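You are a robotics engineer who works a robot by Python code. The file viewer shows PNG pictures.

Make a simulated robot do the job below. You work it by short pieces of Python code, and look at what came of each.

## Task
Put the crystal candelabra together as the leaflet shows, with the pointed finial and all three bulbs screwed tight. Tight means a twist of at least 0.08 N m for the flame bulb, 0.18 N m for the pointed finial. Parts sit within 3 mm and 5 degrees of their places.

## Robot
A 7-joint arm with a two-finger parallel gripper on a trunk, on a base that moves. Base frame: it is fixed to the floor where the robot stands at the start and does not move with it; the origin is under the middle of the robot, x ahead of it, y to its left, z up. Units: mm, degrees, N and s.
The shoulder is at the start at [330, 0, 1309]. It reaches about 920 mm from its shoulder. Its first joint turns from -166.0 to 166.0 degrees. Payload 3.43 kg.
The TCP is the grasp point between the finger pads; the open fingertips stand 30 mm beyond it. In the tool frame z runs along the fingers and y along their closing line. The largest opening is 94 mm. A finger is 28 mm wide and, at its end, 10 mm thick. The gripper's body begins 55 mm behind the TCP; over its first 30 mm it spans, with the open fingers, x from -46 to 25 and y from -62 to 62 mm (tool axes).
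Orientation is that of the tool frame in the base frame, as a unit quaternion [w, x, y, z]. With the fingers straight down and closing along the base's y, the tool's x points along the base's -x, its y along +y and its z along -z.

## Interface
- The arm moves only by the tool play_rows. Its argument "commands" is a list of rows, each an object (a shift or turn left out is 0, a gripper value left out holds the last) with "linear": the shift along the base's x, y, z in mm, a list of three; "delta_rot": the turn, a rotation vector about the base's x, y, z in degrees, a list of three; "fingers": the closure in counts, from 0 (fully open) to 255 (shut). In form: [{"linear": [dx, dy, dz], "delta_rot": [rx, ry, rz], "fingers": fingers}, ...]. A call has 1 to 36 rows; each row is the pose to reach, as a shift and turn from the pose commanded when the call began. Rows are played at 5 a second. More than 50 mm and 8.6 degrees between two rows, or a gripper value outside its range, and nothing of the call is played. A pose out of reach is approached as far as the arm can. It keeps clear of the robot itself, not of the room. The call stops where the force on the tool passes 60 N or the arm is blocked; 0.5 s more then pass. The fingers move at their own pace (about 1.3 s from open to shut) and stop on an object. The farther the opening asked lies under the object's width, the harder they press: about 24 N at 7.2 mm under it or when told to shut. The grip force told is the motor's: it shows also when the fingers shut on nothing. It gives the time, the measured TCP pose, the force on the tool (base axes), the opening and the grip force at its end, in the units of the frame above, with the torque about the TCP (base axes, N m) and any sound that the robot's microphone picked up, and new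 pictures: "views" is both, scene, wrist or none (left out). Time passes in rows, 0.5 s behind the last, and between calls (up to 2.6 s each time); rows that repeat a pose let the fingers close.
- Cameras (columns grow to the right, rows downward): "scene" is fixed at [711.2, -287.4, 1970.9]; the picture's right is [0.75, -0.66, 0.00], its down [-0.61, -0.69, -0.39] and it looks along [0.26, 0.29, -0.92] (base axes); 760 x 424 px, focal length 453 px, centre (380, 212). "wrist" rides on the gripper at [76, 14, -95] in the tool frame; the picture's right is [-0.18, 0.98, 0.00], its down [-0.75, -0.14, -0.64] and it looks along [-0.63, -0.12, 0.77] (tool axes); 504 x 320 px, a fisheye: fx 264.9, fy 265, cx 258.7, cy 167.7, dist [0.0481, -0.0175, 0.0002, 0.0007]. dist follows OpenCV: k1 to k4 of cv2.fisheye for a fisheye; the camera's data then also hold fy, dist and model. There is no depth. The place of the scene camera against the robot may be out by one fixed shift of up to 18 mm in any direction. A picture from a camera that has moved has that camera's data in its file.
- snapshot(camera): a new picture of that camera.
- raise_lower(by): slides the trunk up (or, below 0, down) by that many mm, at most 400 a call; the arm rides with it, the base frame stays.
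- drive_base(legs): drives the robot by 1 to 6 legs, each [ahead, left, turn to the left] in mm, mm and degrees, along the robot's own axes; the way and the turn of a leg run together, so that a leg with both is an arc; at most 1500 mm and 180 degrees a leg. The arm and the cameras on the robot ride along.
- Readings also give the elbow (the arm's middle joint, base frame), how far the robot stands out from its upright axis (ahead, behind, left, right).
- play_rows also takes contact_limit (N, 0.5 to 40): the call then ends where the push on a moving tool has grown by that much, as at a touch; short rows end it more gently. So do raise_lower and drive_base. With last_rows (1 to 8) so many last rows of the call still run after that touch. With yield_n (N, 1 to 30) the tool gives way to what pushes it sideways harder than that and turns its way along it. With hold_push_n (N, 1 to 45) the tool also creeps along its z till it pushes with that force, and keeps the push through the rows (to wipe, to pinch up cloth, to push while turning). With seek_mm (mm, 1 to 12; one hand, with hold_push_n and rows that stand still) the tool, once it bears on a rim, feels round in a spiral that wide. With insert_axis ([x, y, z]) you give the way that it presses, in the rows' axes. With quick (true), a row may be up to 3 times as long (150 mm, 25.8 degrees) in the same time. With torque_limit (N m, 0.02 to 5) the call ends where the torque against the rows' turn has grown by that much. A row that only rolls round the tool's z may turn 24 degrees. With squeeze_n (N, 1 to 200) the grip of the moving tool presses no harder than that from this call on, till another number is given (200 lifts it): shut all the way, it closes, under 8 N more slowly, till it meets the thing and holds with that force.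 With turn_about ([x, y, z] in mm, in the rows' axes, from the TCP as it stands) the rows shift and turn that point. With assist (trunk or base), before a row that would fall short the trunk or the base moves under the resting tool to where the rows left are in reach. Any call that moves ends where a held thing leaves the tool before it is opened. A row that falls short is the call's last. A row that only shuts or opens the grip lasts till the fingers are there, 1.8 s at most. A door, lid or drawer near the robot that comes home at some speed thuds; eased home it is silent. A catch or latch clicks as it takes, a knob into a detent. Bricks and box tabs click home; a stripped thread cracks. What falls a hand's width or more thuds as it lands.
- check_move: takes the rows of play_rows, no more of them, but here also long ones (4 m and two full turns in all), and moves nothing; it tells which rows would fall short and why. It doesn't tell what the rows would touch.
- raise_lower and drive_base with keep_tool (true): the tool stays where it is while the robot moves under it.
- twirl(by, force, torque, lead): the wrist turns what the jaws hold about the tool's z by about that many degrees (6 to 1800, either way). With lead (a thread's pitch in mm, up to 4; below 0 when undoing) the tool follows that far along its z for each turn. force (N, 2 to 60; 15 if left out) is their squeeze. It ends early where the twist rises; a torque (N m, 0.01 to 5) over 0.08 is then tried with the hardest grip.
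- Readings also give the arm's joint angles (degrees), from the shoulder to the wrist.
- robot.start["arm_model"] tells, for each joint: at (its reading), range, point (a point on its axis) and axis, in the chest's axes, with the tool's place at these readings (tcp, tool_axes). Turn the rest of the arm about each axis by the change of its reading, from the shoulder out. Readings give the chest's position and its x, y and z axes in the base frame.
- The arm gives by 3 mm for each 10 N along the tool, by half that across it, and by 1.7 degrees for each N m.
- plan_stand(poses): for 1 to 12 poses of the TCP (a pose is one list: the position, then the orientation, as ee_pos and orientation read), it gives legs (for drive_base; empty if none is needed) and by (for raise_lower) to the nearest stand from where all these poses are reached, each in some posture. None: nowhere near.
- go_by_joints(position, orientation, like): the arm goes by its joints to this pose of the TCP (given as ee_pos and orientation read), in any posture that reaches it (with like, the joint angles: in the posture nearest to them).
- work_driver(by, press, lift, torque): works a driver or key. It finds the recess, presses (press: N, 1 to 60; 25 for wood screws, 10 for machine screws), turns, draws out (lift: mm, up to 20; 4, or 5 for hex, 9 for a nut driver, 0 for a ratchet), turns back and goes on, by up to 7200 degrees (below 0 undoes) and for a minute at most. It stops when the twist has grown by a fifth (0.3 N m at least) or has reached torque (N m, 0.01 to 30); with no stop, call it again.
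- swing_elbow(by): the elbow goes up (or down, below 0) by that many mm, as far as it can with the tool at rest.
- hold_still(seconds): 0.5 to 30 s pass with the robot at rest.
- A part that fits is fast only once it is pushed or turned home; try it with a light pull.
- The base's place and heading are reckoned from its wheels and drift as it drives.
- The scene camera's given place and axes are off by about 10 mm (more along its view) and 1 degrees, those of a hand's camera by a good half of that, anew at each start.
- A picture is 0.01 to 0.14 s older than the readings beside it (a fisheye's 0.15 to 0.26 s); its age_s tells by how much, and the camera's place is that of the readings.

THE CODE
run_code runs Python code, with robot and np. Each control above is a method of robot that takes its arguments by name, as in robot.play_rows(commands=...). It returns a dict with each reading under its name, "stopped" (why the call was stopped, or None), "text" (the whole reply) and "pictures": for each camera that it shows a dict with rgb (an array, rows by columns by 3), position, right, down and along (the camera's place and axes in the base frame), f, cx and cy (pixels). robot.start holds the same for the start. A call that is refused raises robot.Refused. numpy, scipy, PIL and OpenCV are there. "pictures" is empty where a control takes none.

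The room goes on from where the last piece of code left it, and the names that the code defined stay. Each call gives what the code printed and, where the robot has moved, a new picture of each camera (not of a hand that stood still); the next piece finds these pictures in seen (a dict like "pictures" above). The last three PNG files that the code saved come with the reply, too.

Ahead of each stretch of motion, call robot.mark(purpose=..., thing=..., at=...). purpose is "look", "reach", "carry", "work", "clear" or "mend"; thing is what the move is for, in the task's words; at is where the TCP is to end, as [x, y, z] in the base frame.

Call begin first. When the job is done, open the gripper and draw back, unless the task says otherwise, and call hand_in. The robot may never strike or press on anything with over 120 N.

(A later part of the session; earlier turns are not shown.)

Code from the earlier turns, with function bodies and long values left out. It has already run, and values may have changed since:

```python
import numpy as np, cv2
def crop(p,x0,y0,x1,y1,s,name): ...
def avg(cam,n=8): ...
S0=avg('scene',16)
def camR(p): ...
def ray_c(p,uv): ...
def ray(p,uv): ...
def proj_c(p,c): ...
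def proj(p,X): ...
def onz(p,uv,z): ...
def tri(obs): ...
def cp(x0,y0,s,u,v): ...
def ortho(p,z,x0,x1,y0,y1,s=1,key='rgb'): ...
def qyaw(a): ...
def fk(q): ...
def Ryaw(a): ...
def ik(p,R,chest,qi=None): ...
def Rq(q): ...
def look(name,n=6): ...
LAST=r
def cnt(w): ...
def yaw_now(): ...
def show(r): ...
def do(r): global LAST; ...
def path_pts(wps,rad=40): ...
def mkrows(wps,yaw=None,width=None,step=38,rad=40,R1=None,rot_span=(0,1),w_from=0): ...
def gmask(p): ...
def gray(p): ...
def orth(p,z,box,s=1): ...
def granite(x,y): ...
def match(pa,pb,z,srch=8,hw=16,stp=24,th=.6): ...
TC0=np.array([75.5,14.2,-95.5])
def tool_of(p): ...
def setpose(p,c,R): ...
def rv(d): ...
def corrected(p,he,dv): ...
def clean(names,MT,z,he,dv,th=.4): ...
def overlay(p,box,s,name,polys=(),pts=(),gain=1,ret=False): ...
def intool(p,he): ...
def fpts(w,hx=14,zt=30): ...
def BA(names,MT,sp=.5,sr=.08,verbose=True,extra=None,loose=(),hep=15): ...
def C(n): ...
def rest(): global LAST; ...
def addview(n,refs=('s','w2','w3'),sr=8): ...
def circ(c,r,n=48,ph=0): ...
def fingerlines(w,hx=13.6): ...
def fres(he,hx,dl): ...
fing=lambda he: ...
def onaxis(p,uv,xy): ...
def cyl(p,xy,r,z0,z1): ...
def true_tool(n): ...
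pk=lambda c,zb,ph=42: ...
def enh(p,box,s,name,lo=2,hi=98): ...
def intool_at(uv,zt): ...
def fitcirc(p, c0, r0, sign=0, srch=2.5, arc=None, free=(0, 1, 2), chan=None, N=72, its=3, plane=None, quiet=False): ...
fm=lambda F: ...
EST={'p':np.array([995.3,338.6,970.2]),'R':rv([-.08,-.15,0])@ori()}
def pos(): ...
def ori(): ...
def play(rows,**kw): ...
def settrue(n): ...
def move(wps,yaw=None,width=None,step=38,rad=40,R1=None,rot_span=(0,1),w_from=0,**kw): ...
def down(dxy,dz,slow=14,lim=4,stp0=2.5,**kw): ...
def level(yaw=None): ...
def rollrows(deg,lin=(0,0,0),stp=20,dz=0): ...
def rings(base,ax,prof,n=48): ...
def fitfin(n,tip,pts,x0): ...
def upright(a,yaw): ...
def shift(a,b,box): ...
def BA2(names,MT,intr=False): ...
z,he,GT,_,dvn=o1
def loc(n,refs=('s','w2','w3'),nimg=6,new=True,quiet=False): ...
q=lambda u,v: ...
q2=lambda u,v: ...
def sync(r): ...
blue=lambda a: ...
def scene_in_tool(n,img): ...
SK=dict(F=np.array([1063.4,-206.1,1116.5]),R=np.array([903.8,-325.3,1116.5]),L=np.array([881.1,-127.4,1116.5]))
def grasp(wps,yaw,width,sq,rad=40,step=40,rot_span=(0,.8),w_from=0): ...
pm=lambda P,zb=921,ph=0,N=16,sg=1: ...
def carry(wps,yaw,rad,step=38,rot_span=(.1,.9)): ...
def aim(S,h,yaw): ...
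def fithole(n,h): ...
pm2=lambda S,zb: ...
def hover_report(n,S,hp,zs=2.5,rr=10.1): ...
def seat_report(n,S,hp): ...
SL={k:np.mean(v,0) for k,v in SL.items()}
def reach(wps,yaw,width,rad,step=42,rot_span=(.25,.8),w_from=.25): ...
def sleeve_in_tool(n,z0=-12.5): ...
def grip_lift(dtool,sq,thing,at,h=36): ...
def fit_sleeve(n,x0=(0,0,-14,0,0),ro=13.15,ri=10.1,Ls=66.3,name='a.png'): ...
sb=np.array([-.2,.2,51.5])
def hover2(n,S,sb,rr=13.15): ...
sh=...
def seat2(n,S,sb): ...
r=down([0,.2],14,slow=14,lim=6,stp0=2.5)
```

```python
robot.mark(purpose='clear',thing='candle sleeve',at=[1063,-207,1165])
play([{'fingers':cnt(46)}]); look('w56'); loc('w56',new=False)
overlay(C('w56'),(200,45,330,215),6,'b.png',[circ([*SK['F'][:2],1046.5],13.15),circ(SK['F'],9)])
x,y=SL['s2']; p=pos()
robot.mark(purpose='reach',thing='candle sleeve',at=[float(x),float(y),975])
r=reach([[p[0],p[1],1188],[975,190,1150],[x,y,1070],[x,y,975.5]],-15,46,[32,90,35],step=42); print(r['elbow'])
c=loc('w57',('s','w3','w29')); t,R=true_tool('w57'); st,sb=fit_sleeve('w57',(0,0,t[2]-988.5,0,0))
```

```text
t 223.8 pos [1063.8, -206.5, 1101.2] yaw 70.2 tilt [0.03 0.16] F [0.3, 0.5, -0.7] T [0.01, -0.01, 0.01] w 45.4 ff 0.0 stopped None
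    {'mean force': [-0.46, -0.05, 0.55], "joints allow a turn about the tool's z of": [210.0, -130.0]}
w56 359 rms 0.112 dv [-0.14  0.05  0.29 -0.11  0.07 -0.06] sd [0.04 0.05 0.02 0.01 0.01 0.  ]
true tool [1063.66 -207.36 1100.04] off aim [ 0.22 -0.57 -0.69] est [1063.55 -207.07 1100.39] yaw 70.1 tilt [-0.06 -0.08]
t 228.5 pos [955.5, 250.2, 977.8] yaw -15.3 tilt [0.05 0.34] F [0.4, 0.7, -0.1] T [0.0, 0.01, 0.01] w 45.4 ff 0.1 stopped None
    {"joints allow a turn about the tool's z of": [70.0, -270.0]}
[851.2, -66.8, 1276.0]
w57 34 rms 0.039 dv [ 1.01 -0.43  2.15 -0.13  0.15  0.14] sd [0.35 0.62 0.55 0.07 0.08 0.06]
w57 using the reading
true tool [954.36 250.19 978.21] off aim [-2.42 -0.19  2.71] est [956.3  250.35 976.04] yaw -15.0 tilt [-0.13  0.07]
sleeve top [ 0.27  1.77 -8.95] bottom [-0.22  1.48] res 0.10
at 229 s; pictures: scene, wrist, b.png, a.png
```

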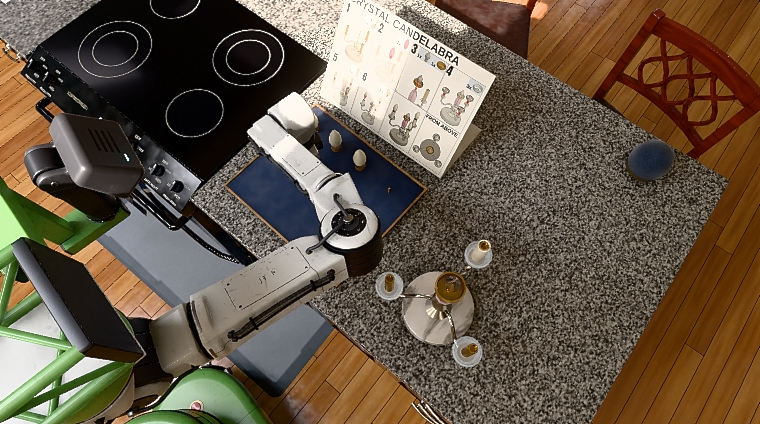

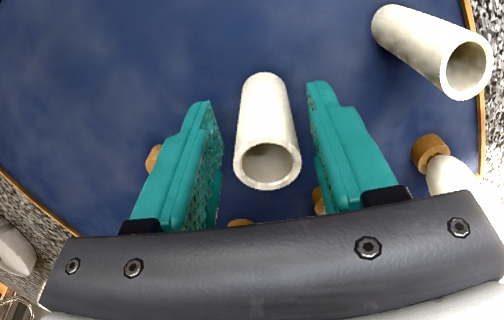

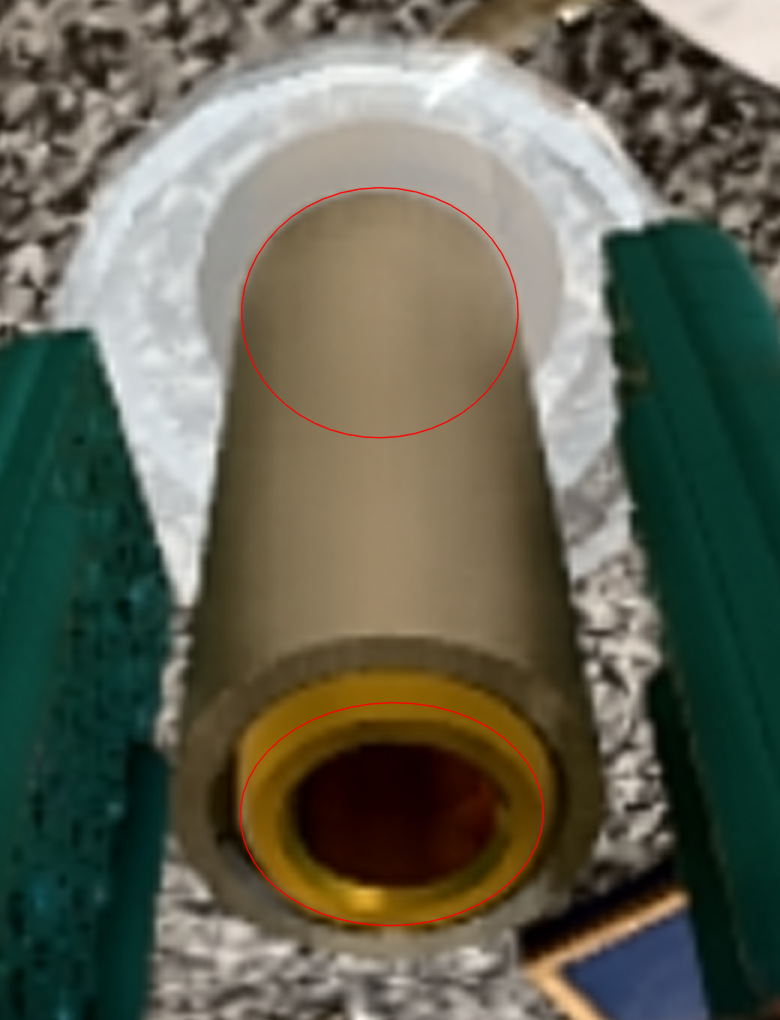

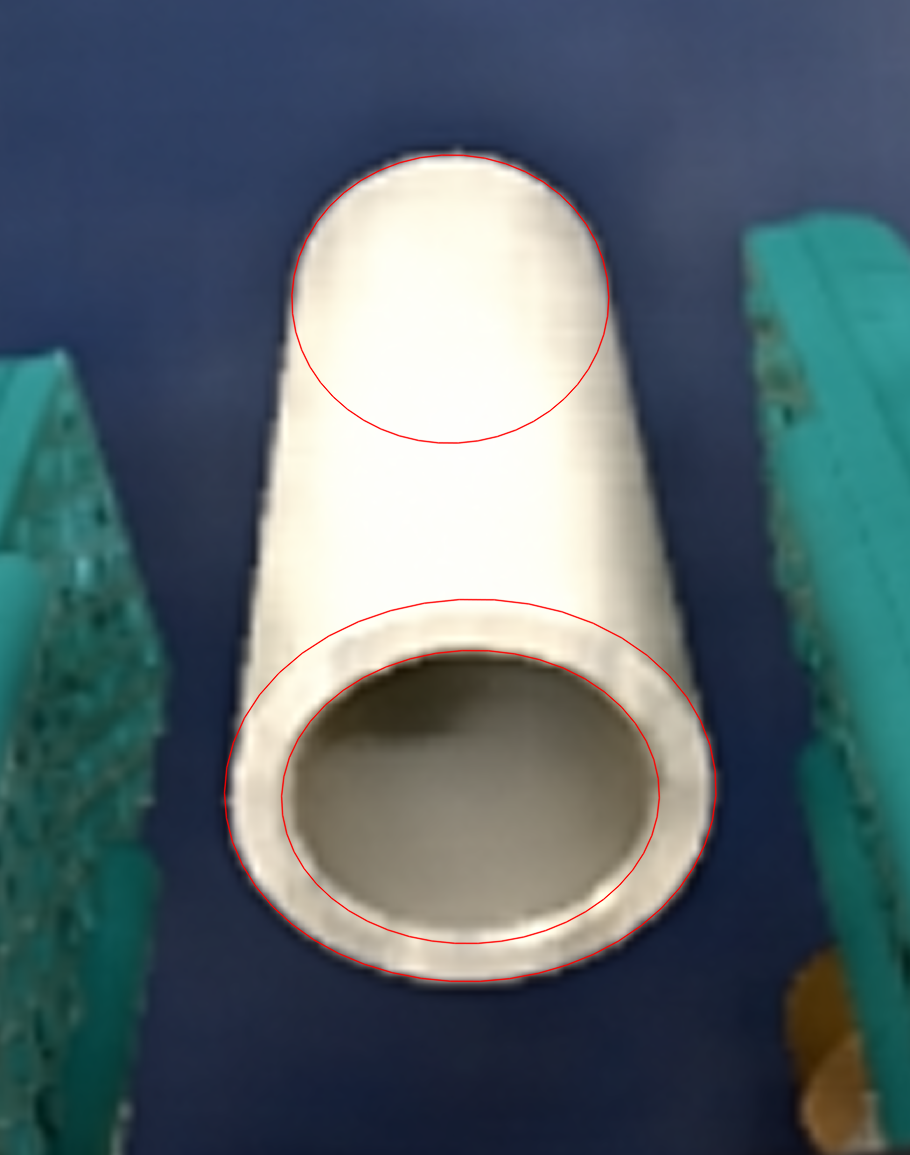

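```python
EST['p']=np.array([956.4,249.3,978.3])
r=grip_lift([-.1,1.2,3.5],20,'candle sleeve',[*SK['R'][:2],1101],h=30)
look('w58'); st,sb=fit_sleeve('w58',(0,0,-13,0,0),name='b.png')
if not r['stopped'] and r['finger_force']>10:
    sb=np.array([sb[0]-.15,sb[1],sb[2]+.5]); g=aim(SK['R'],sb,-15); p=pos(); zt=1116.5+sb[2]
    r=carry([[p[0],p[1],1075],[880,-50,zt+40],[865,-220,zt+40],[g[0],g[1],zt+25],[g[0],g[1],zt+5]],-15,[50,80,60,14],step=40)
    if not r['stopped']: c,t,R,sh=hover2('w59',SK['R'],sb)
```

```text
t 229.8 pos [957.6, 252.7, 975.2] yaw -15.2 tilt [0.03 0.23] F [-0.8, 0.7, 1.2] T [0.0, 0.04, 0.01] w 25.2 ff 18.2 stopped None
    {"joints allow a turn about the tool's z of": [70.0, -270.0]}
t 231.6 pos [957.8, 252.2, 1004.4] yaw -15.2 tilt [0.05 0.34] F [-0.8, -0.2, -0.1] T [-0.02, -0.02, -0.01] w 24.8 ff 18.2 stopped None
    {"joints allow a turn about the tool's z of": [70.0, -270.0]}
sleeve top [  1.58   0.39 -16.2 ] bottom [1.27 0.26] res 0.14
t 236.0 pos [904.0, -323.9, 1170.8] yaw -15.2 tilt [0.05 0.34] F [0.5, -0.8, -0.2] T [0.04, -0.03, 0.01] w 24.8 ff 18.2 stopped None
    {"joints allow a turn about the tool's z of": [130.0, -210.0]}
w59 360 rms 0.064 dv [ 0.47 -0.42  3.19  0.    0.05  0.02] sd [0.05 0.05 0.03 0.01 0.01 0.  ]
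true tool [ 903.29 -322.84 1172.42] off aim [-1.52  2.99  0.32] est [ 904.05 -324.34 1172.26] yaw -15.1 tilt [-0.    0.21]
foot [ 902.28 -322.11 1121.83] socket [ 903.8 -325.3 1116.5] shift [ 1.52 -3.19]
at 236 s; pictures: scene, wrist, b.png, a.png
```

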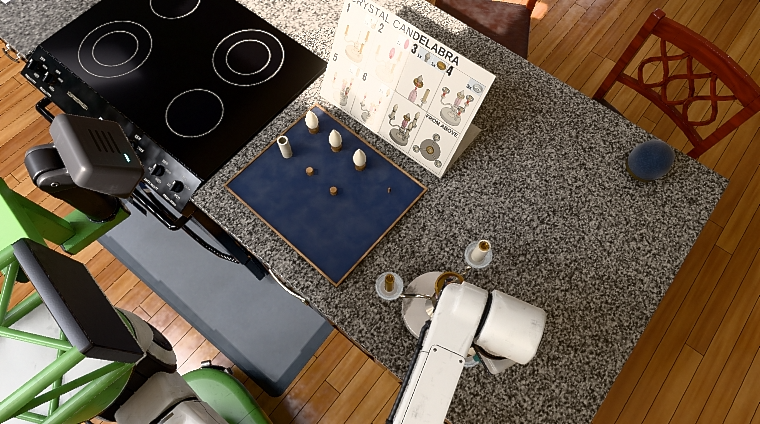

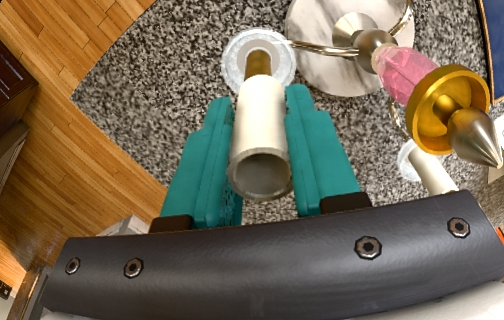

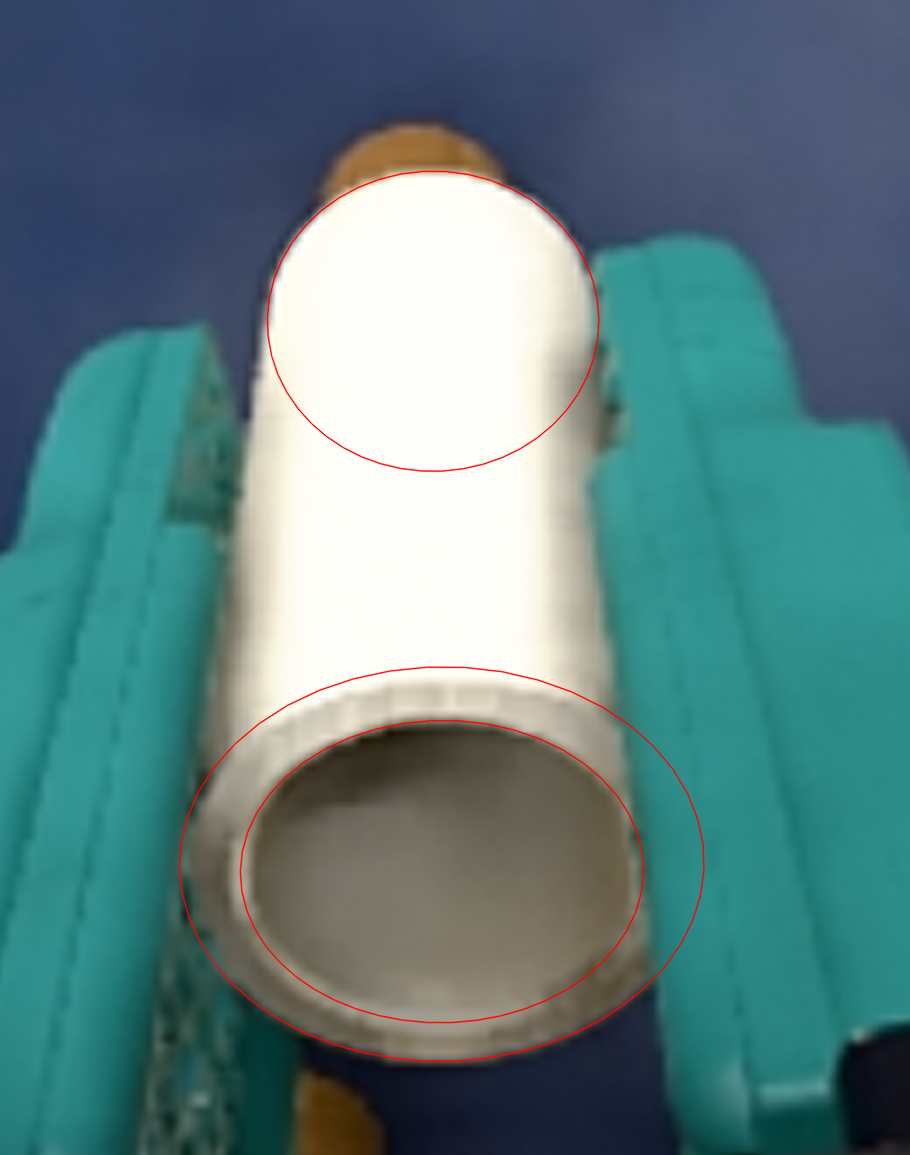

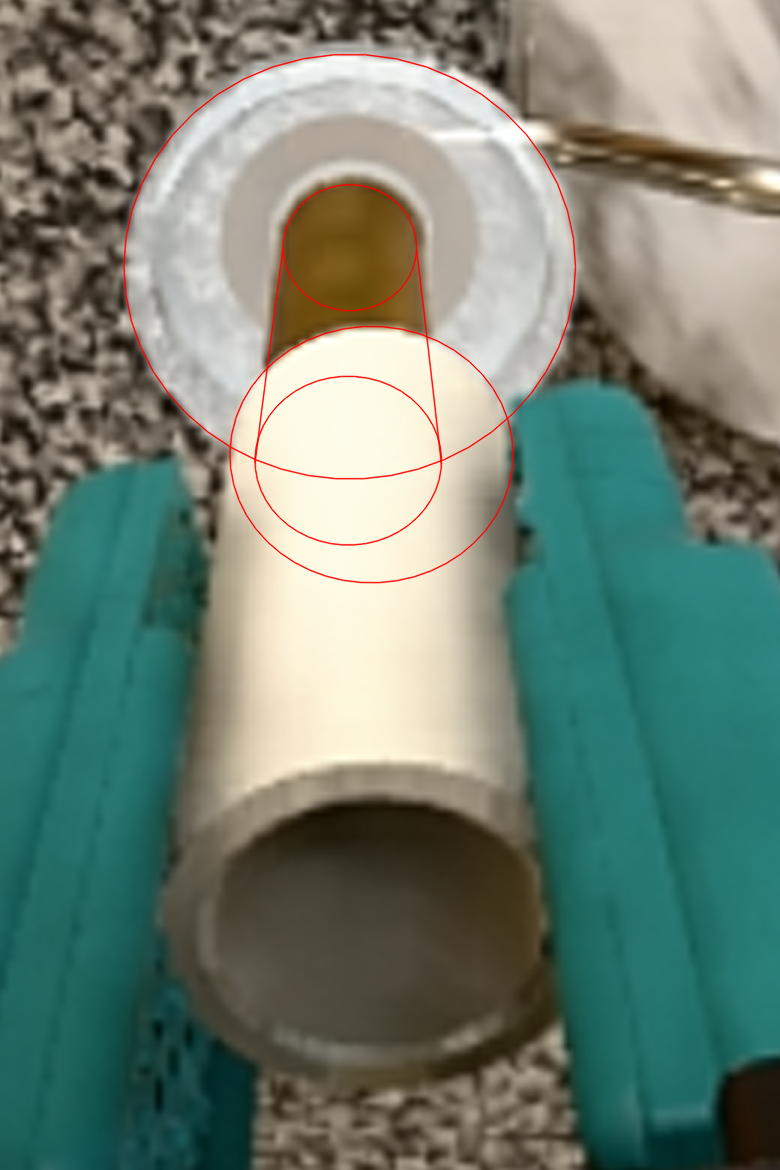

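```python
sb=np.array([.5,.2,52.3]); SK['R']=np.array([903.5,-325.2,1116.5])
lv=level(); d=np.array([.4,-2.3,-1.3])
play([{'linear':d*.7,'delta_rot':lv},{'linear':d,'delta_rot':lv},{'linear':d,'delta_rot':lv}])
c,t,R,sh=hover2('w60',SK['R'],sb)
if np.linalg.norm(sh)<1.6:
    r=down(.7*sh,t[2]-sb[2]-1045,slow=8,lim=6,stp0=1.5)
    h=seat2('w61',SK['R'],sb)
```

```text
t 236.7 pos [905.7, -325.7, 1169.4] yaw -15.2 tilt [0.05 0.34] F [0.1, 0.8, -0.5] T [0.01, 0.0, -0.01] w 24.8 ff 18.5 stopped None
    {"joints allow a turn about the tool's z of": [140.0, -210.0]}
w60 360 rms 0.064 dv [-0.64  1.17 -0.15 -0.13  0.04  0.03] sd [0.05 0.05 0.03 0.01 0.01 0.  ]
true tool [ 904.05 -325.14 1170.06] off aim [-0.4   1.51 -0.9 ] est [ 904.25 -325.89 1170.51] yaw -15.1 tilt [0.01 0.15]
foot [ 903.63 -324.68 1117.76] socket [ 903.5 -325.2 1116.5] shift [-0.13 -0.52]
t 239.9 pos [904.6, -325.0, 1130.9] yaw -15.2 tilt [0.14 0.21] F [-3.4, 1.5, -0.6] T [0.06, 0.04, -0.02] w 24.8 ff 17.9 stopped stopped in row 13: the force on the tool changed by as much as was asked; the commanded pose now lies on the row's line, as far along as the tool got
    {"joints allow a turn about the tool's z of": [130.0, -210.0], 'stopped in row 13': "the force on the tool changed by as much as was asked; the commanded pose now lies on the row's line, as far along as the tool got"}
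w61 375 rms 0.070 dv [ 0.8  -1.02 -0.38  0.02  0.02  0.13] sd [0.05 0.04 0.03 0.01 0.01 0.  ]
true tool [ 904.55 -325.67 1129.47] off aim [ 0.4   0.58 -1.43] est [ 904.35 -325.97 1129.75] yaw -15.2 tilt [0.09 0.  ]
foot [ 904.2  -325.35 1077.17] socket [ 903.5 -325.2 1116.5] shift [-0.7   0.15]
at 240 s; pictures: scene, wrist, a.png
```

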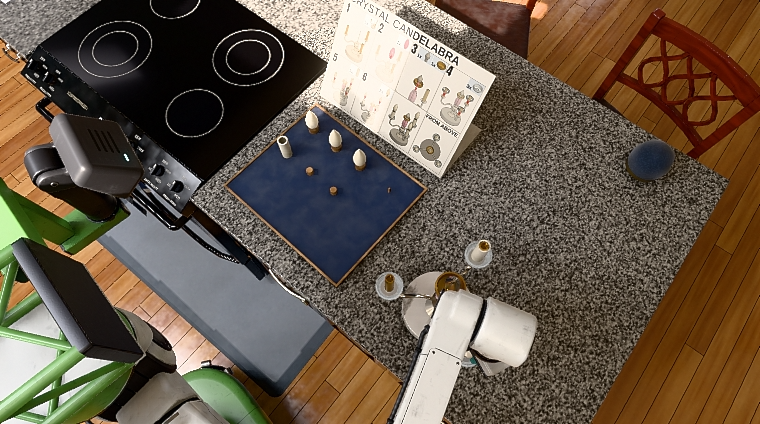

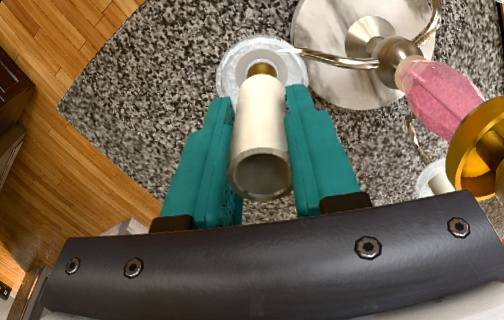

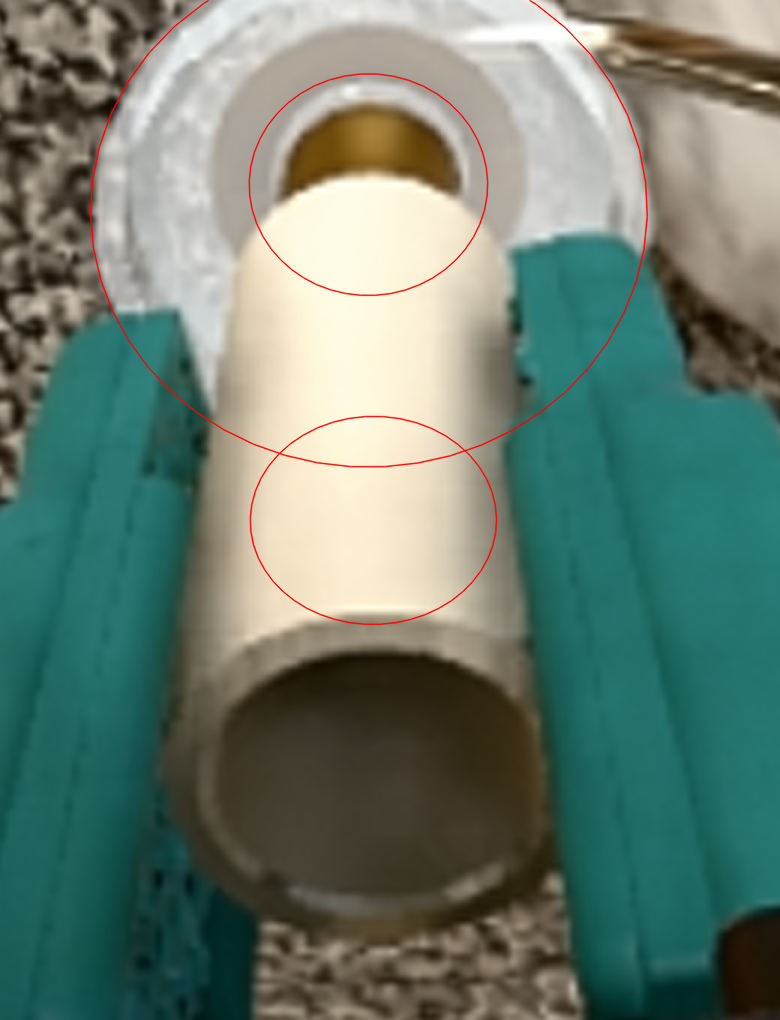

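```python
r=down([-1.0,.45],32.5,slow=4,lim=6,stp0=1.3)
h=seat2('w62',SK['R'],sb)
```

```text
t 242.2 pos [905.7, -324.5, 1103.0] yaw -15.2 tilt [ 0.23 -0.03] F [-1.2, 0.8, -1.3] T [0.0, 0.0, -0.01] w 24.7 ff 18.0 stopped stopped in row 9: the force on the tool changed by as much as was asked; the commanded pose now lies on the row's line, as far along as the tool got
    {"joints allow a turn about the tool's z of": [130.0, -210.0], 'stopped in row 9': "the force on the tool changed by as much as was asked; the commanded pose now lies on the row's line, as far along as the tool got"}
w62 391 rms 0.078 dv [-0.92 -0.15 -1.41 -0.11  0.07  0.01] sd [0.04 0.03 0.02 0.01 0.01 0.  ]
true tool [ 904.53 -325.51 1103.37] off aim [1.17 0.   0.37] est [ 903.94 -325.51 1103.3 ] yaw -15.2 tilt [ 0.17 -0.09]
foot [ 904.26 -325.27 1051.07] socket [ 903.5 -325.2 1116.5] shift [-0.76  0.07]
at 242 s; pictures: scene, wrist, a.png
```

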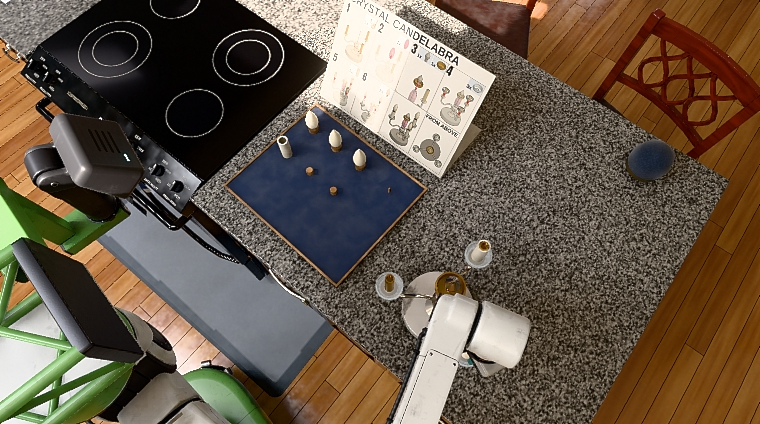

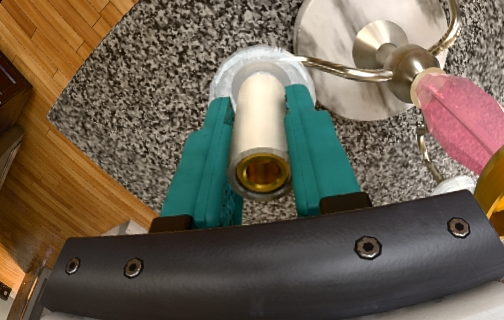

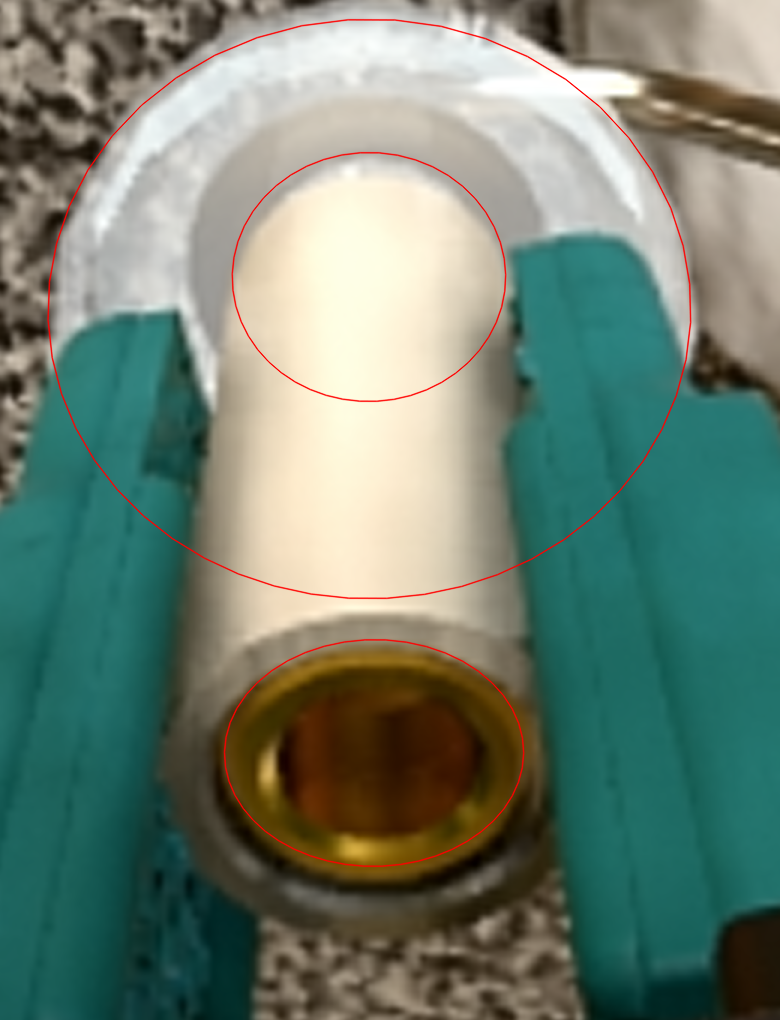

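```python
robot.mark(purpose='clear',thing='candle sleeve',at=[904,-325,1165])
play([{'fingers':cnt(46)}]); c=loc('w63')
overlay(c,(200,45,330,215),6,'a.png',[circ([*SK['R'][:2],1047.5],13.15),circ(SK['R'],9),circ([*SK['R'][:2],1113.8],13.15)])
for n,k in(('w56','F'),('w63','R')):
    y=np.degrees(np.arctan2(*(C(n)['position']-SK[k])[[1,0]]))
    fitcirc(C(n),[*SK[k][:2],1114],13.15,free=(0,1,2),srch=3); fitcirc(C(n),[*SK[k][:2],1042],18.3,free=(0,1),srch=3,arc=[(y-75,y+75)],sign=1)
S7=avg('scene',8)
print('L',shift(S0,S7,(385,274,394,283)),'marble',shift(S0,S7,(403,298,420,320)),'granite',shift(S0,S7,(560,280,600,320)))
```

```text
t 243.2 pos [907.2, -325.5, 1104.5] yaw -15.2 tilt [ 0.23 -0.03] F [0.4, 0.3, 0.5] T [0.0, -0.02, 0.0] w 45.8 ff 0.0 stopped None
    {'mean force': [-1.62, 0.5, -0.33], "joints allow a turn about the tool's z of": [130.0, -210.0]}
w63 332 rms 0.085 dv [ 0.67  0.97 -0.09 -0.05 -0.01  0.08] sd [0.04 0.04 0.03 0.01 0.01 0.  ]
true tool [ 906.3  -325.53 1104.16] off aim [ 2.35 -0.02  0.86] est [ 905.12 -325.52 1103.73] yaw -15.2 tilt [ 0.21 -0.07]
circle [1063.66 -206.09 1115.58   13.15    0.      0.  ] med res 0.43
circle [1063.44 -206.01 1042.     18.3     0.      0.  ] med res 0.23
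circle [ 909.13 -327.76 1107.62   13.15    0.      0.  ] med res 0.66
circle [ 904.52 -325.75 1042.     18.3     0.      0.  ] med res 0.19
L (0.9158808829867306, array([ 0.07, -0.02])) marble (0.9893049989710856, array([-0.09,  0.18])) granite (0.9838052466115728, array([ 0.03, -0.  ]))
at 243 s; pictures: scene, wrist, a.png
```

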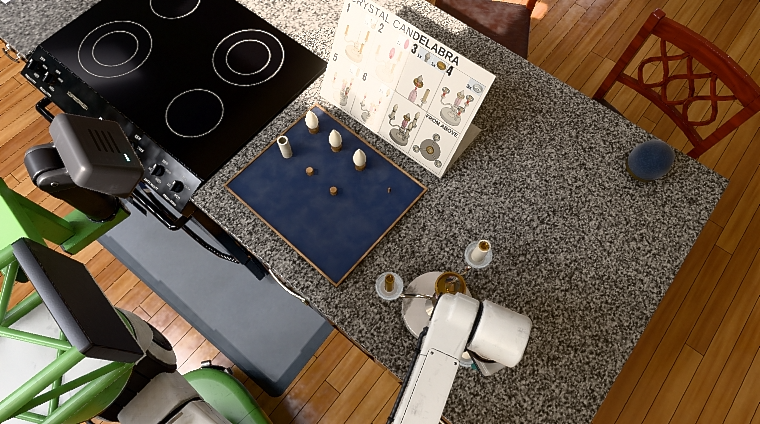

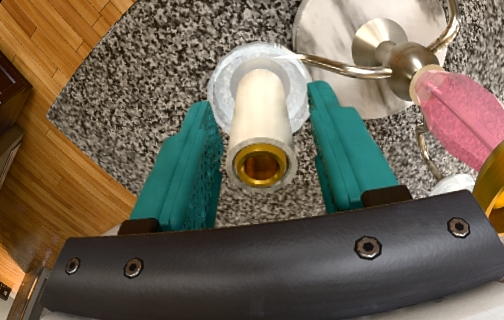

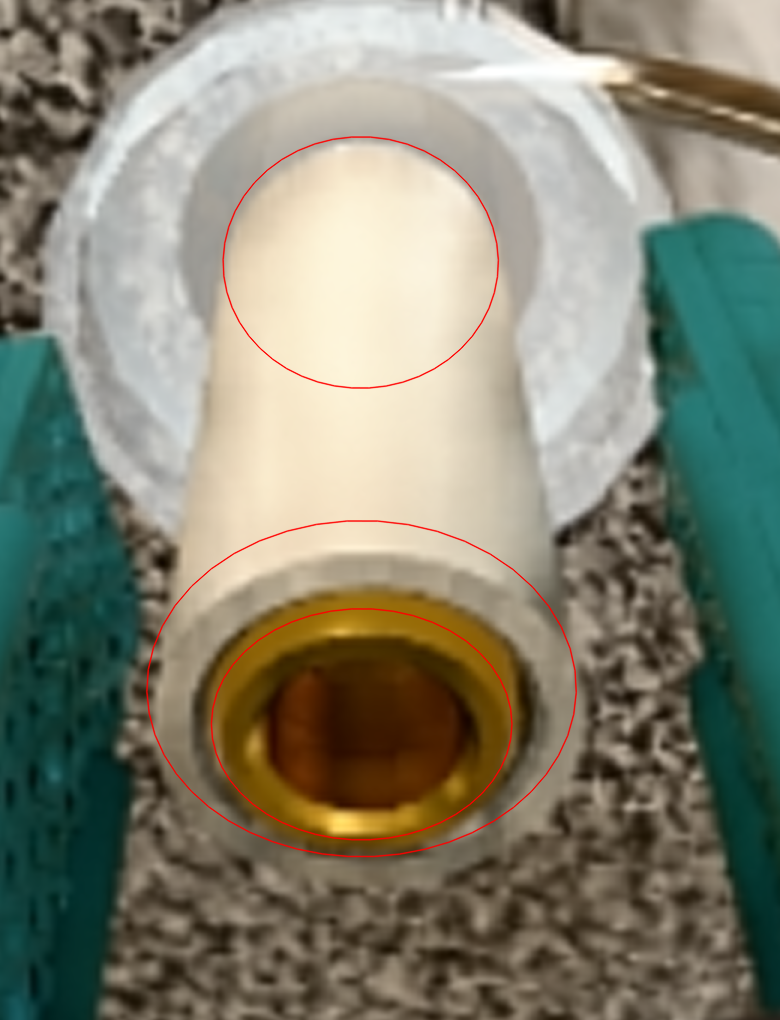

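```python
SK['R']=np.array([904.3,-325.5,1116.5])
x,y=SL['s1']; p=pos()
robot.mark(purpose='reach',thing='candle sleeve',at=[float(x),float(y),975])
r=reach([[p[0],p[1],1190],[860,-220,1195],[880,0,1190],[x,y-20,1120],[x,y,1060],[x,y,975.5]],34,46,[30,50,80,70,30],step=44); print(r['elbow'])
c=loc('w64',('s','w19','w14')); t,R=true_tool('w64'); st,sb=fit_sleeve('w64',(0,0,t[2]-988.5,0,0))
```

```text
t 248.2 pos [947.6, 337.2, 975.5] yaw 34.2 tilt [0. 0.] F [0.6, 0.1, 0.2] T [-0.01, 0.03, 0.0] w 45.8 ff 0.1 stopped None
    {"joints allow a turn about the tool's z of": [130.0, -230.0]}
[854.8, 14.1, 1259.2]
no matches
w64 using the reading
true tool [946.63 336.74 974.52] off aim [-0.86  1.64 -0.98] est [947.32 335.43 975.3 ] yaw 34.0 tilt [-0.13 -0.07]
sleeve top [  0.34  -1.66 -11.01] bottom [-0.22 -1.67] res 0.16
at 248 s; pictures: scene, wrist, a.png
```

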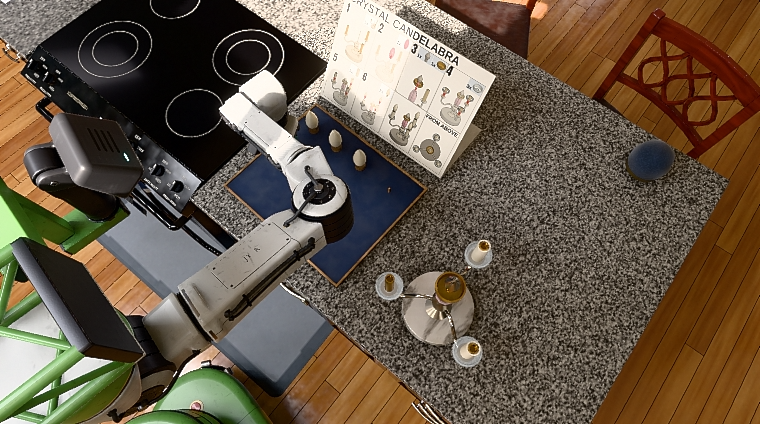

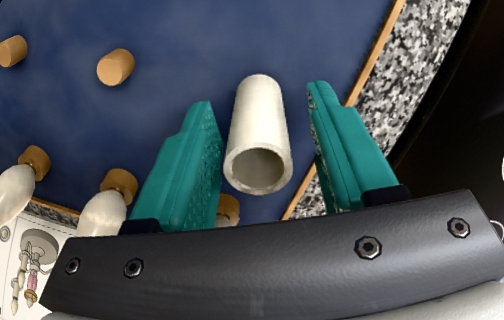

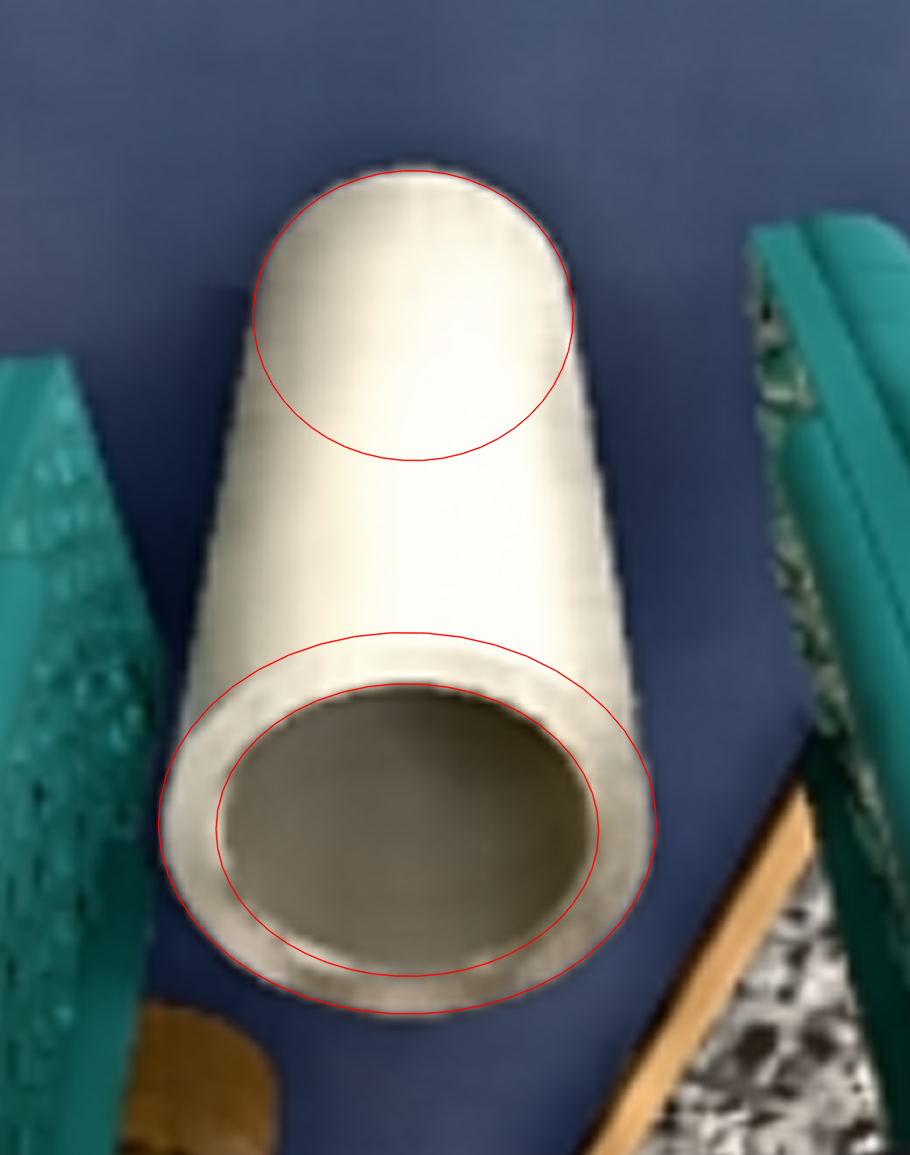

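```python
EST['p']=np.array([946.8,336.2,975.6])
r=grip_lift([0,-1.3,1.5],20,'candle sleeve',[*SK['L'][:2],1101],h=30)
look('w65'); st,sb=fit_sleeve('w65',(0,0,-13,0,0),name='b.png')
if not r['stopped'] and r['finger_force']>10:
    cam=TC0+he[:3]; k=1+.5*st[0]/cam[0]*.6; sb=cam+(sb-cam)*k; print(sb)
    g=aim(SK['L'],sb,34); p=pos(); zt=1116.5+sb[2]
    r=carry([[p[0],p[1],1075],[890,-30,zt+25],[g[0],g[1],zt+25],[g[0],g[1],zt+5]],34,[50,80,14],step=38)
    if not r['stopped']: c,t,R,sh=hover2('w66',SK['L'],sb)
```

```text
t 249.4 pos [947.5, 335.4, 974.4] yaw 34.2 tilt [-0.03  0.11] F [-0.7, 0.0, -0.1] T [0.02, -0.02, 0.0] w 25.5 ff 18.0 stopped None
    {"joints allow a turn about the tool's z of": [130.0, -230.0]}
t 251.4 pos [947.7, 333.7, 1003.6] yaw 34.2 tilt [-0.03  0.11] F [0.2, 0.0, -0.6] T [0.01, 0.01, 0.01] w 25.5 ff 17.9 stopped None
    {"joints allow a turn about the tool's z of": [130.0, -230.0]}
sleeve top [ -0.09   0.32 -16.34] bottom [-0.32  0.42] res 0.17
[-0.3   0.43 49.91]
t 255.4 pos [882.9, -130.1, 1172.2] yaw 34.2 tilt [-0.03  0.11] F [-0.3, 0.7, -1.5] T [-0.02, 0.03, 0.0] w 25.5 ff 18.6 stopped None
    {"joints allow a turn about the tool's z of": [150.0, -190.0]}
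w66 515 rms 0.067 dv [ 1.16  0.7   0.45 -0.17  0.17  0.01] sd [0.04 0.06 0.04 0.01 0.01 0.  ]
true tool [ 883.39 -129.36 1172.29] off aim [ 2.29 -1.44  0.89] est [ 882.24 -128.64 1171.85] yaw 34.1 tilt [-0.18 -0.06]
foot [ 883.24 -128.89 1122.39] socket [ 881.1 -127.4 1116.5] shift [-2.14  1.49]
at 255 s; pictures: scene, wrist, b.png, a.png
```

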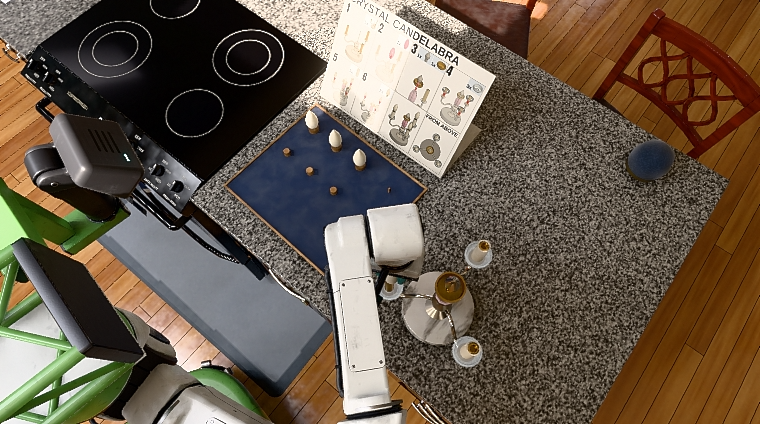

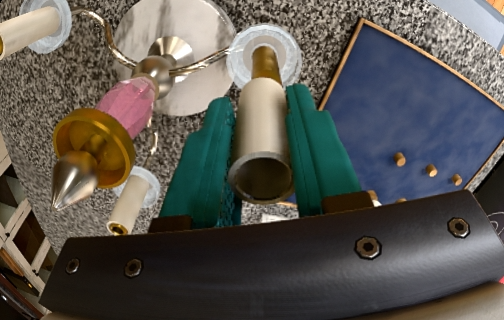

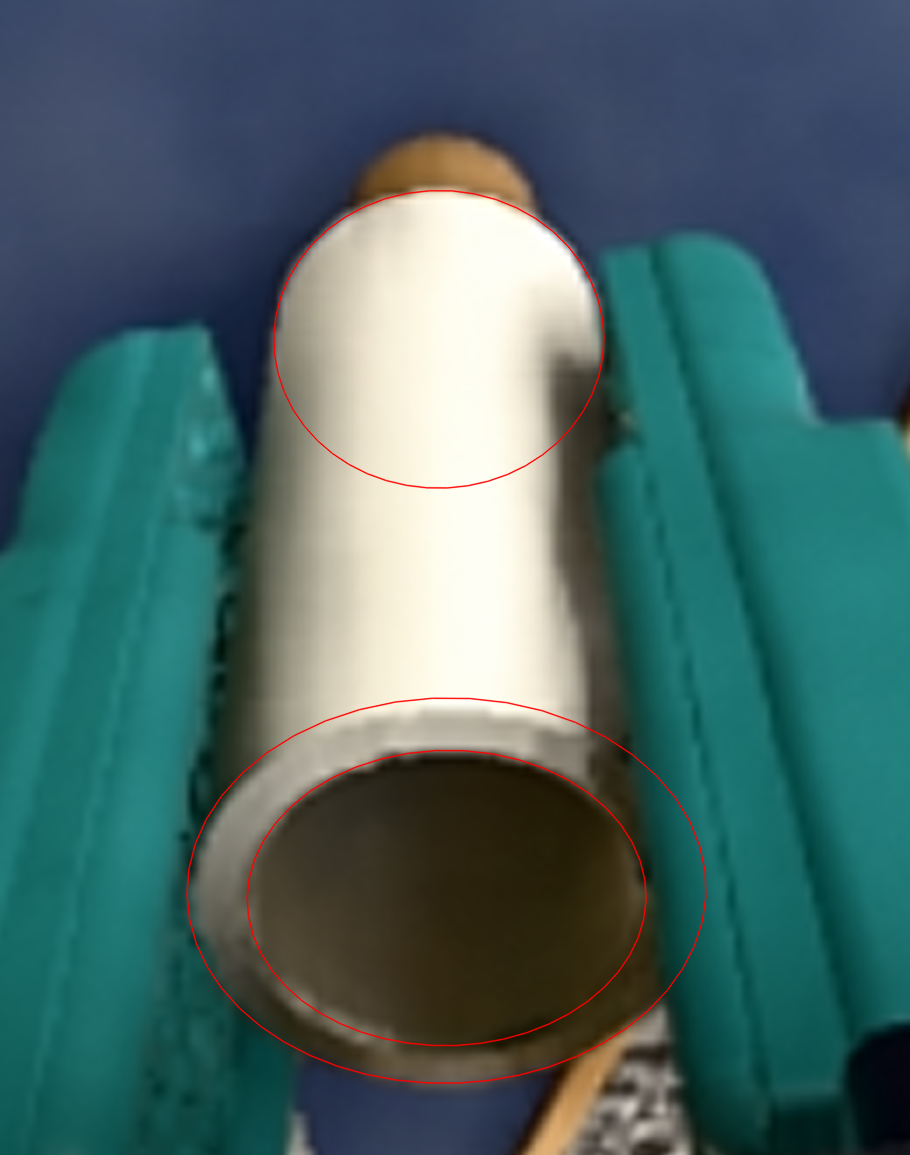

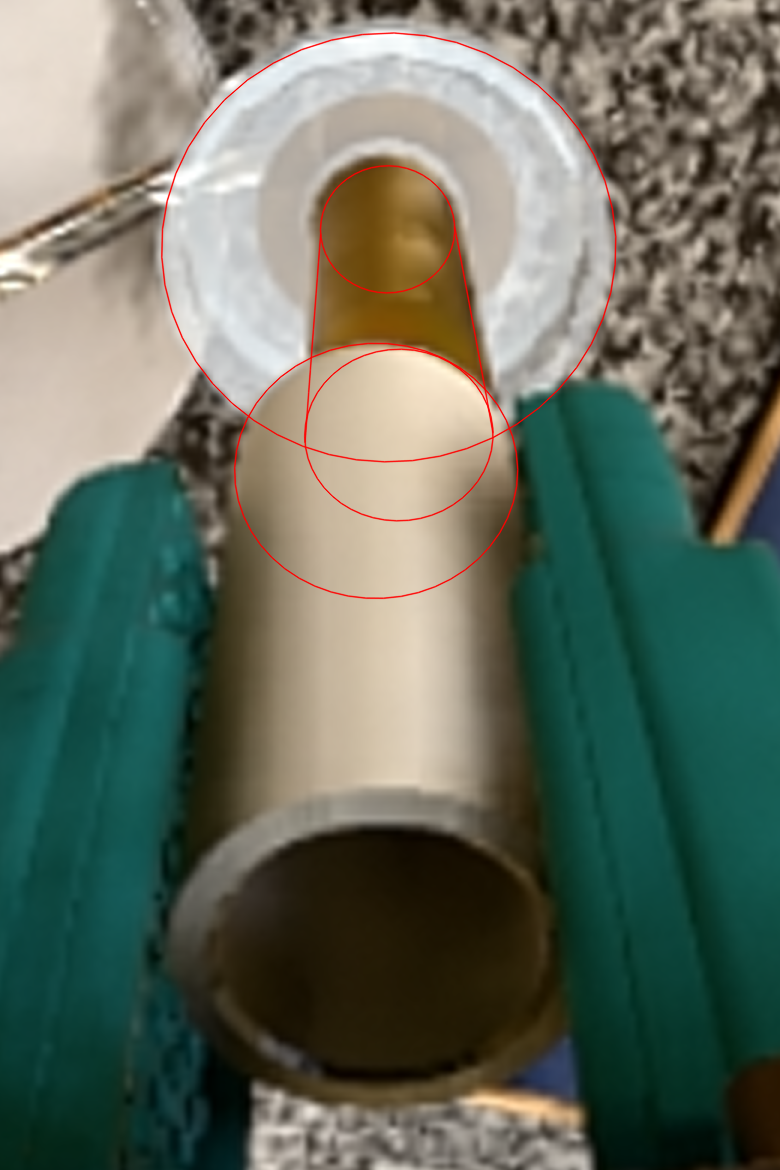

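```python
def cupfit(n,k):
    y=np.degrees(np.arctan2(*(C(n)['position']-SK[k])[[1,0]]))
    return fitcirc(C(n),[*SK[k][:2],1042],18.3,free=(0,1),srch=3,arc=[(y-100,y+100)],sign=1)
for n,k in(('w52','F'),('w59','R'),('w49','L'),('w66','L')): x=cupfit(n,k)
SK['L'][:2]=x[:2]; sb=np.array([-.3,.3,50.5]); sh=(SK['L']-(t+R@sb))[:2]; print(sh)
lv=level(); d=np.r_[.75*sh,-3]
play([{'linear':d*.7,'delta_rot':lv},{'linear':d,'delta_rot':lv},{'linear':d,'delta_rot':lv}])
c,t,R,sh=hover2('w67',SK['L'],sb)
if np.linalg.norm(sh)<1.6:
    r=down(.7*sh,t[2]-sb[2]-1046,slow=8,lim=6,stp0=1.5)
    h=seat2('w68',SK['L'],sb)
```

```text
circle [1063.27 -205.84 1042.     18.3     0.      0.  ] med res 0.12
circle [ 904.25 -325.65 1042.     18.3     0.      0.  ] med res 0.21
circle [ 881.23 -127.46 1042.     18.3     0.      0.  ] med res 0.30
circle [ 881.21 -127.19 1042.     18.3     0.      0.  ] med res 0.20
[-2.1   1.81]
t 256.1 pos [880.8, -126.6, 1167.9] yaw 34.3 tilt [-0.22 -0.07] F [-1.3, -0.5, 2.3] T [-0.02, 0.09, -0.01] w 25.5 ff 18.5 stopped None
    {"joints allow a turn about the tool's z of": [150.0, -190.0]}
w67 498 rms 0.067 dv [ 1.73 -0.12  1.21 -0.16 -0.06  0.05] sd [0.04 0.06 0.04 0.01 0.01 0.  ]
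true tool [ 881.38 -127.33 1169.9 ] off aim [ 0.71 -0.05  1.05] est [ 881.02 -127.31 1169.37] yaw 34.1 tilt [-0.13 -0.12]
foot [ 881.34 -127.02 1119.4 ] socket [ 881.21 -127.19 1116.5 ] shift [-0.14 -0.17]
t 260.6 pos [880.5, -127.1, 1101.5] yaw 34.3 tilt [0. 0.] F [-0.3, 0.4, 1.3] T [0.02, -0.04, 0.01] w 25.5 ff 18.2 stopped stopped in row 20: the force on the tool changed by as much as was asked; the commanded pose now lies on the row's line, as far along as the tool got
    {"joints allow a turn about the tool's z of": [150.0, -190.0], 'stopped in row 20': "the force on the tool changed by as much as was asked; the commanded pose now lies on the row's line, as far along as the tool got"}
w68 402 rms 0.078 dv [ 1.18 -0.22 -0.94 -0.17  0.04 -0.08] sd [0.03 0.05 0.04 0.01 0.01 0.  ]
true tool [ 879.72 -127.84 1100.45] off aim [-1.2  -0.42 -1.05] est [ 880.32 -127.63 1100.66] yaw 34.3 tilt [-0.08 -0.08]
foot [ 879.73 -127.5  1049.95] socket [ 881.21 -127.19 1116.5 ] shift [1.48 0.31]
at 261 s; pictures: scene, wrist, a.png
```

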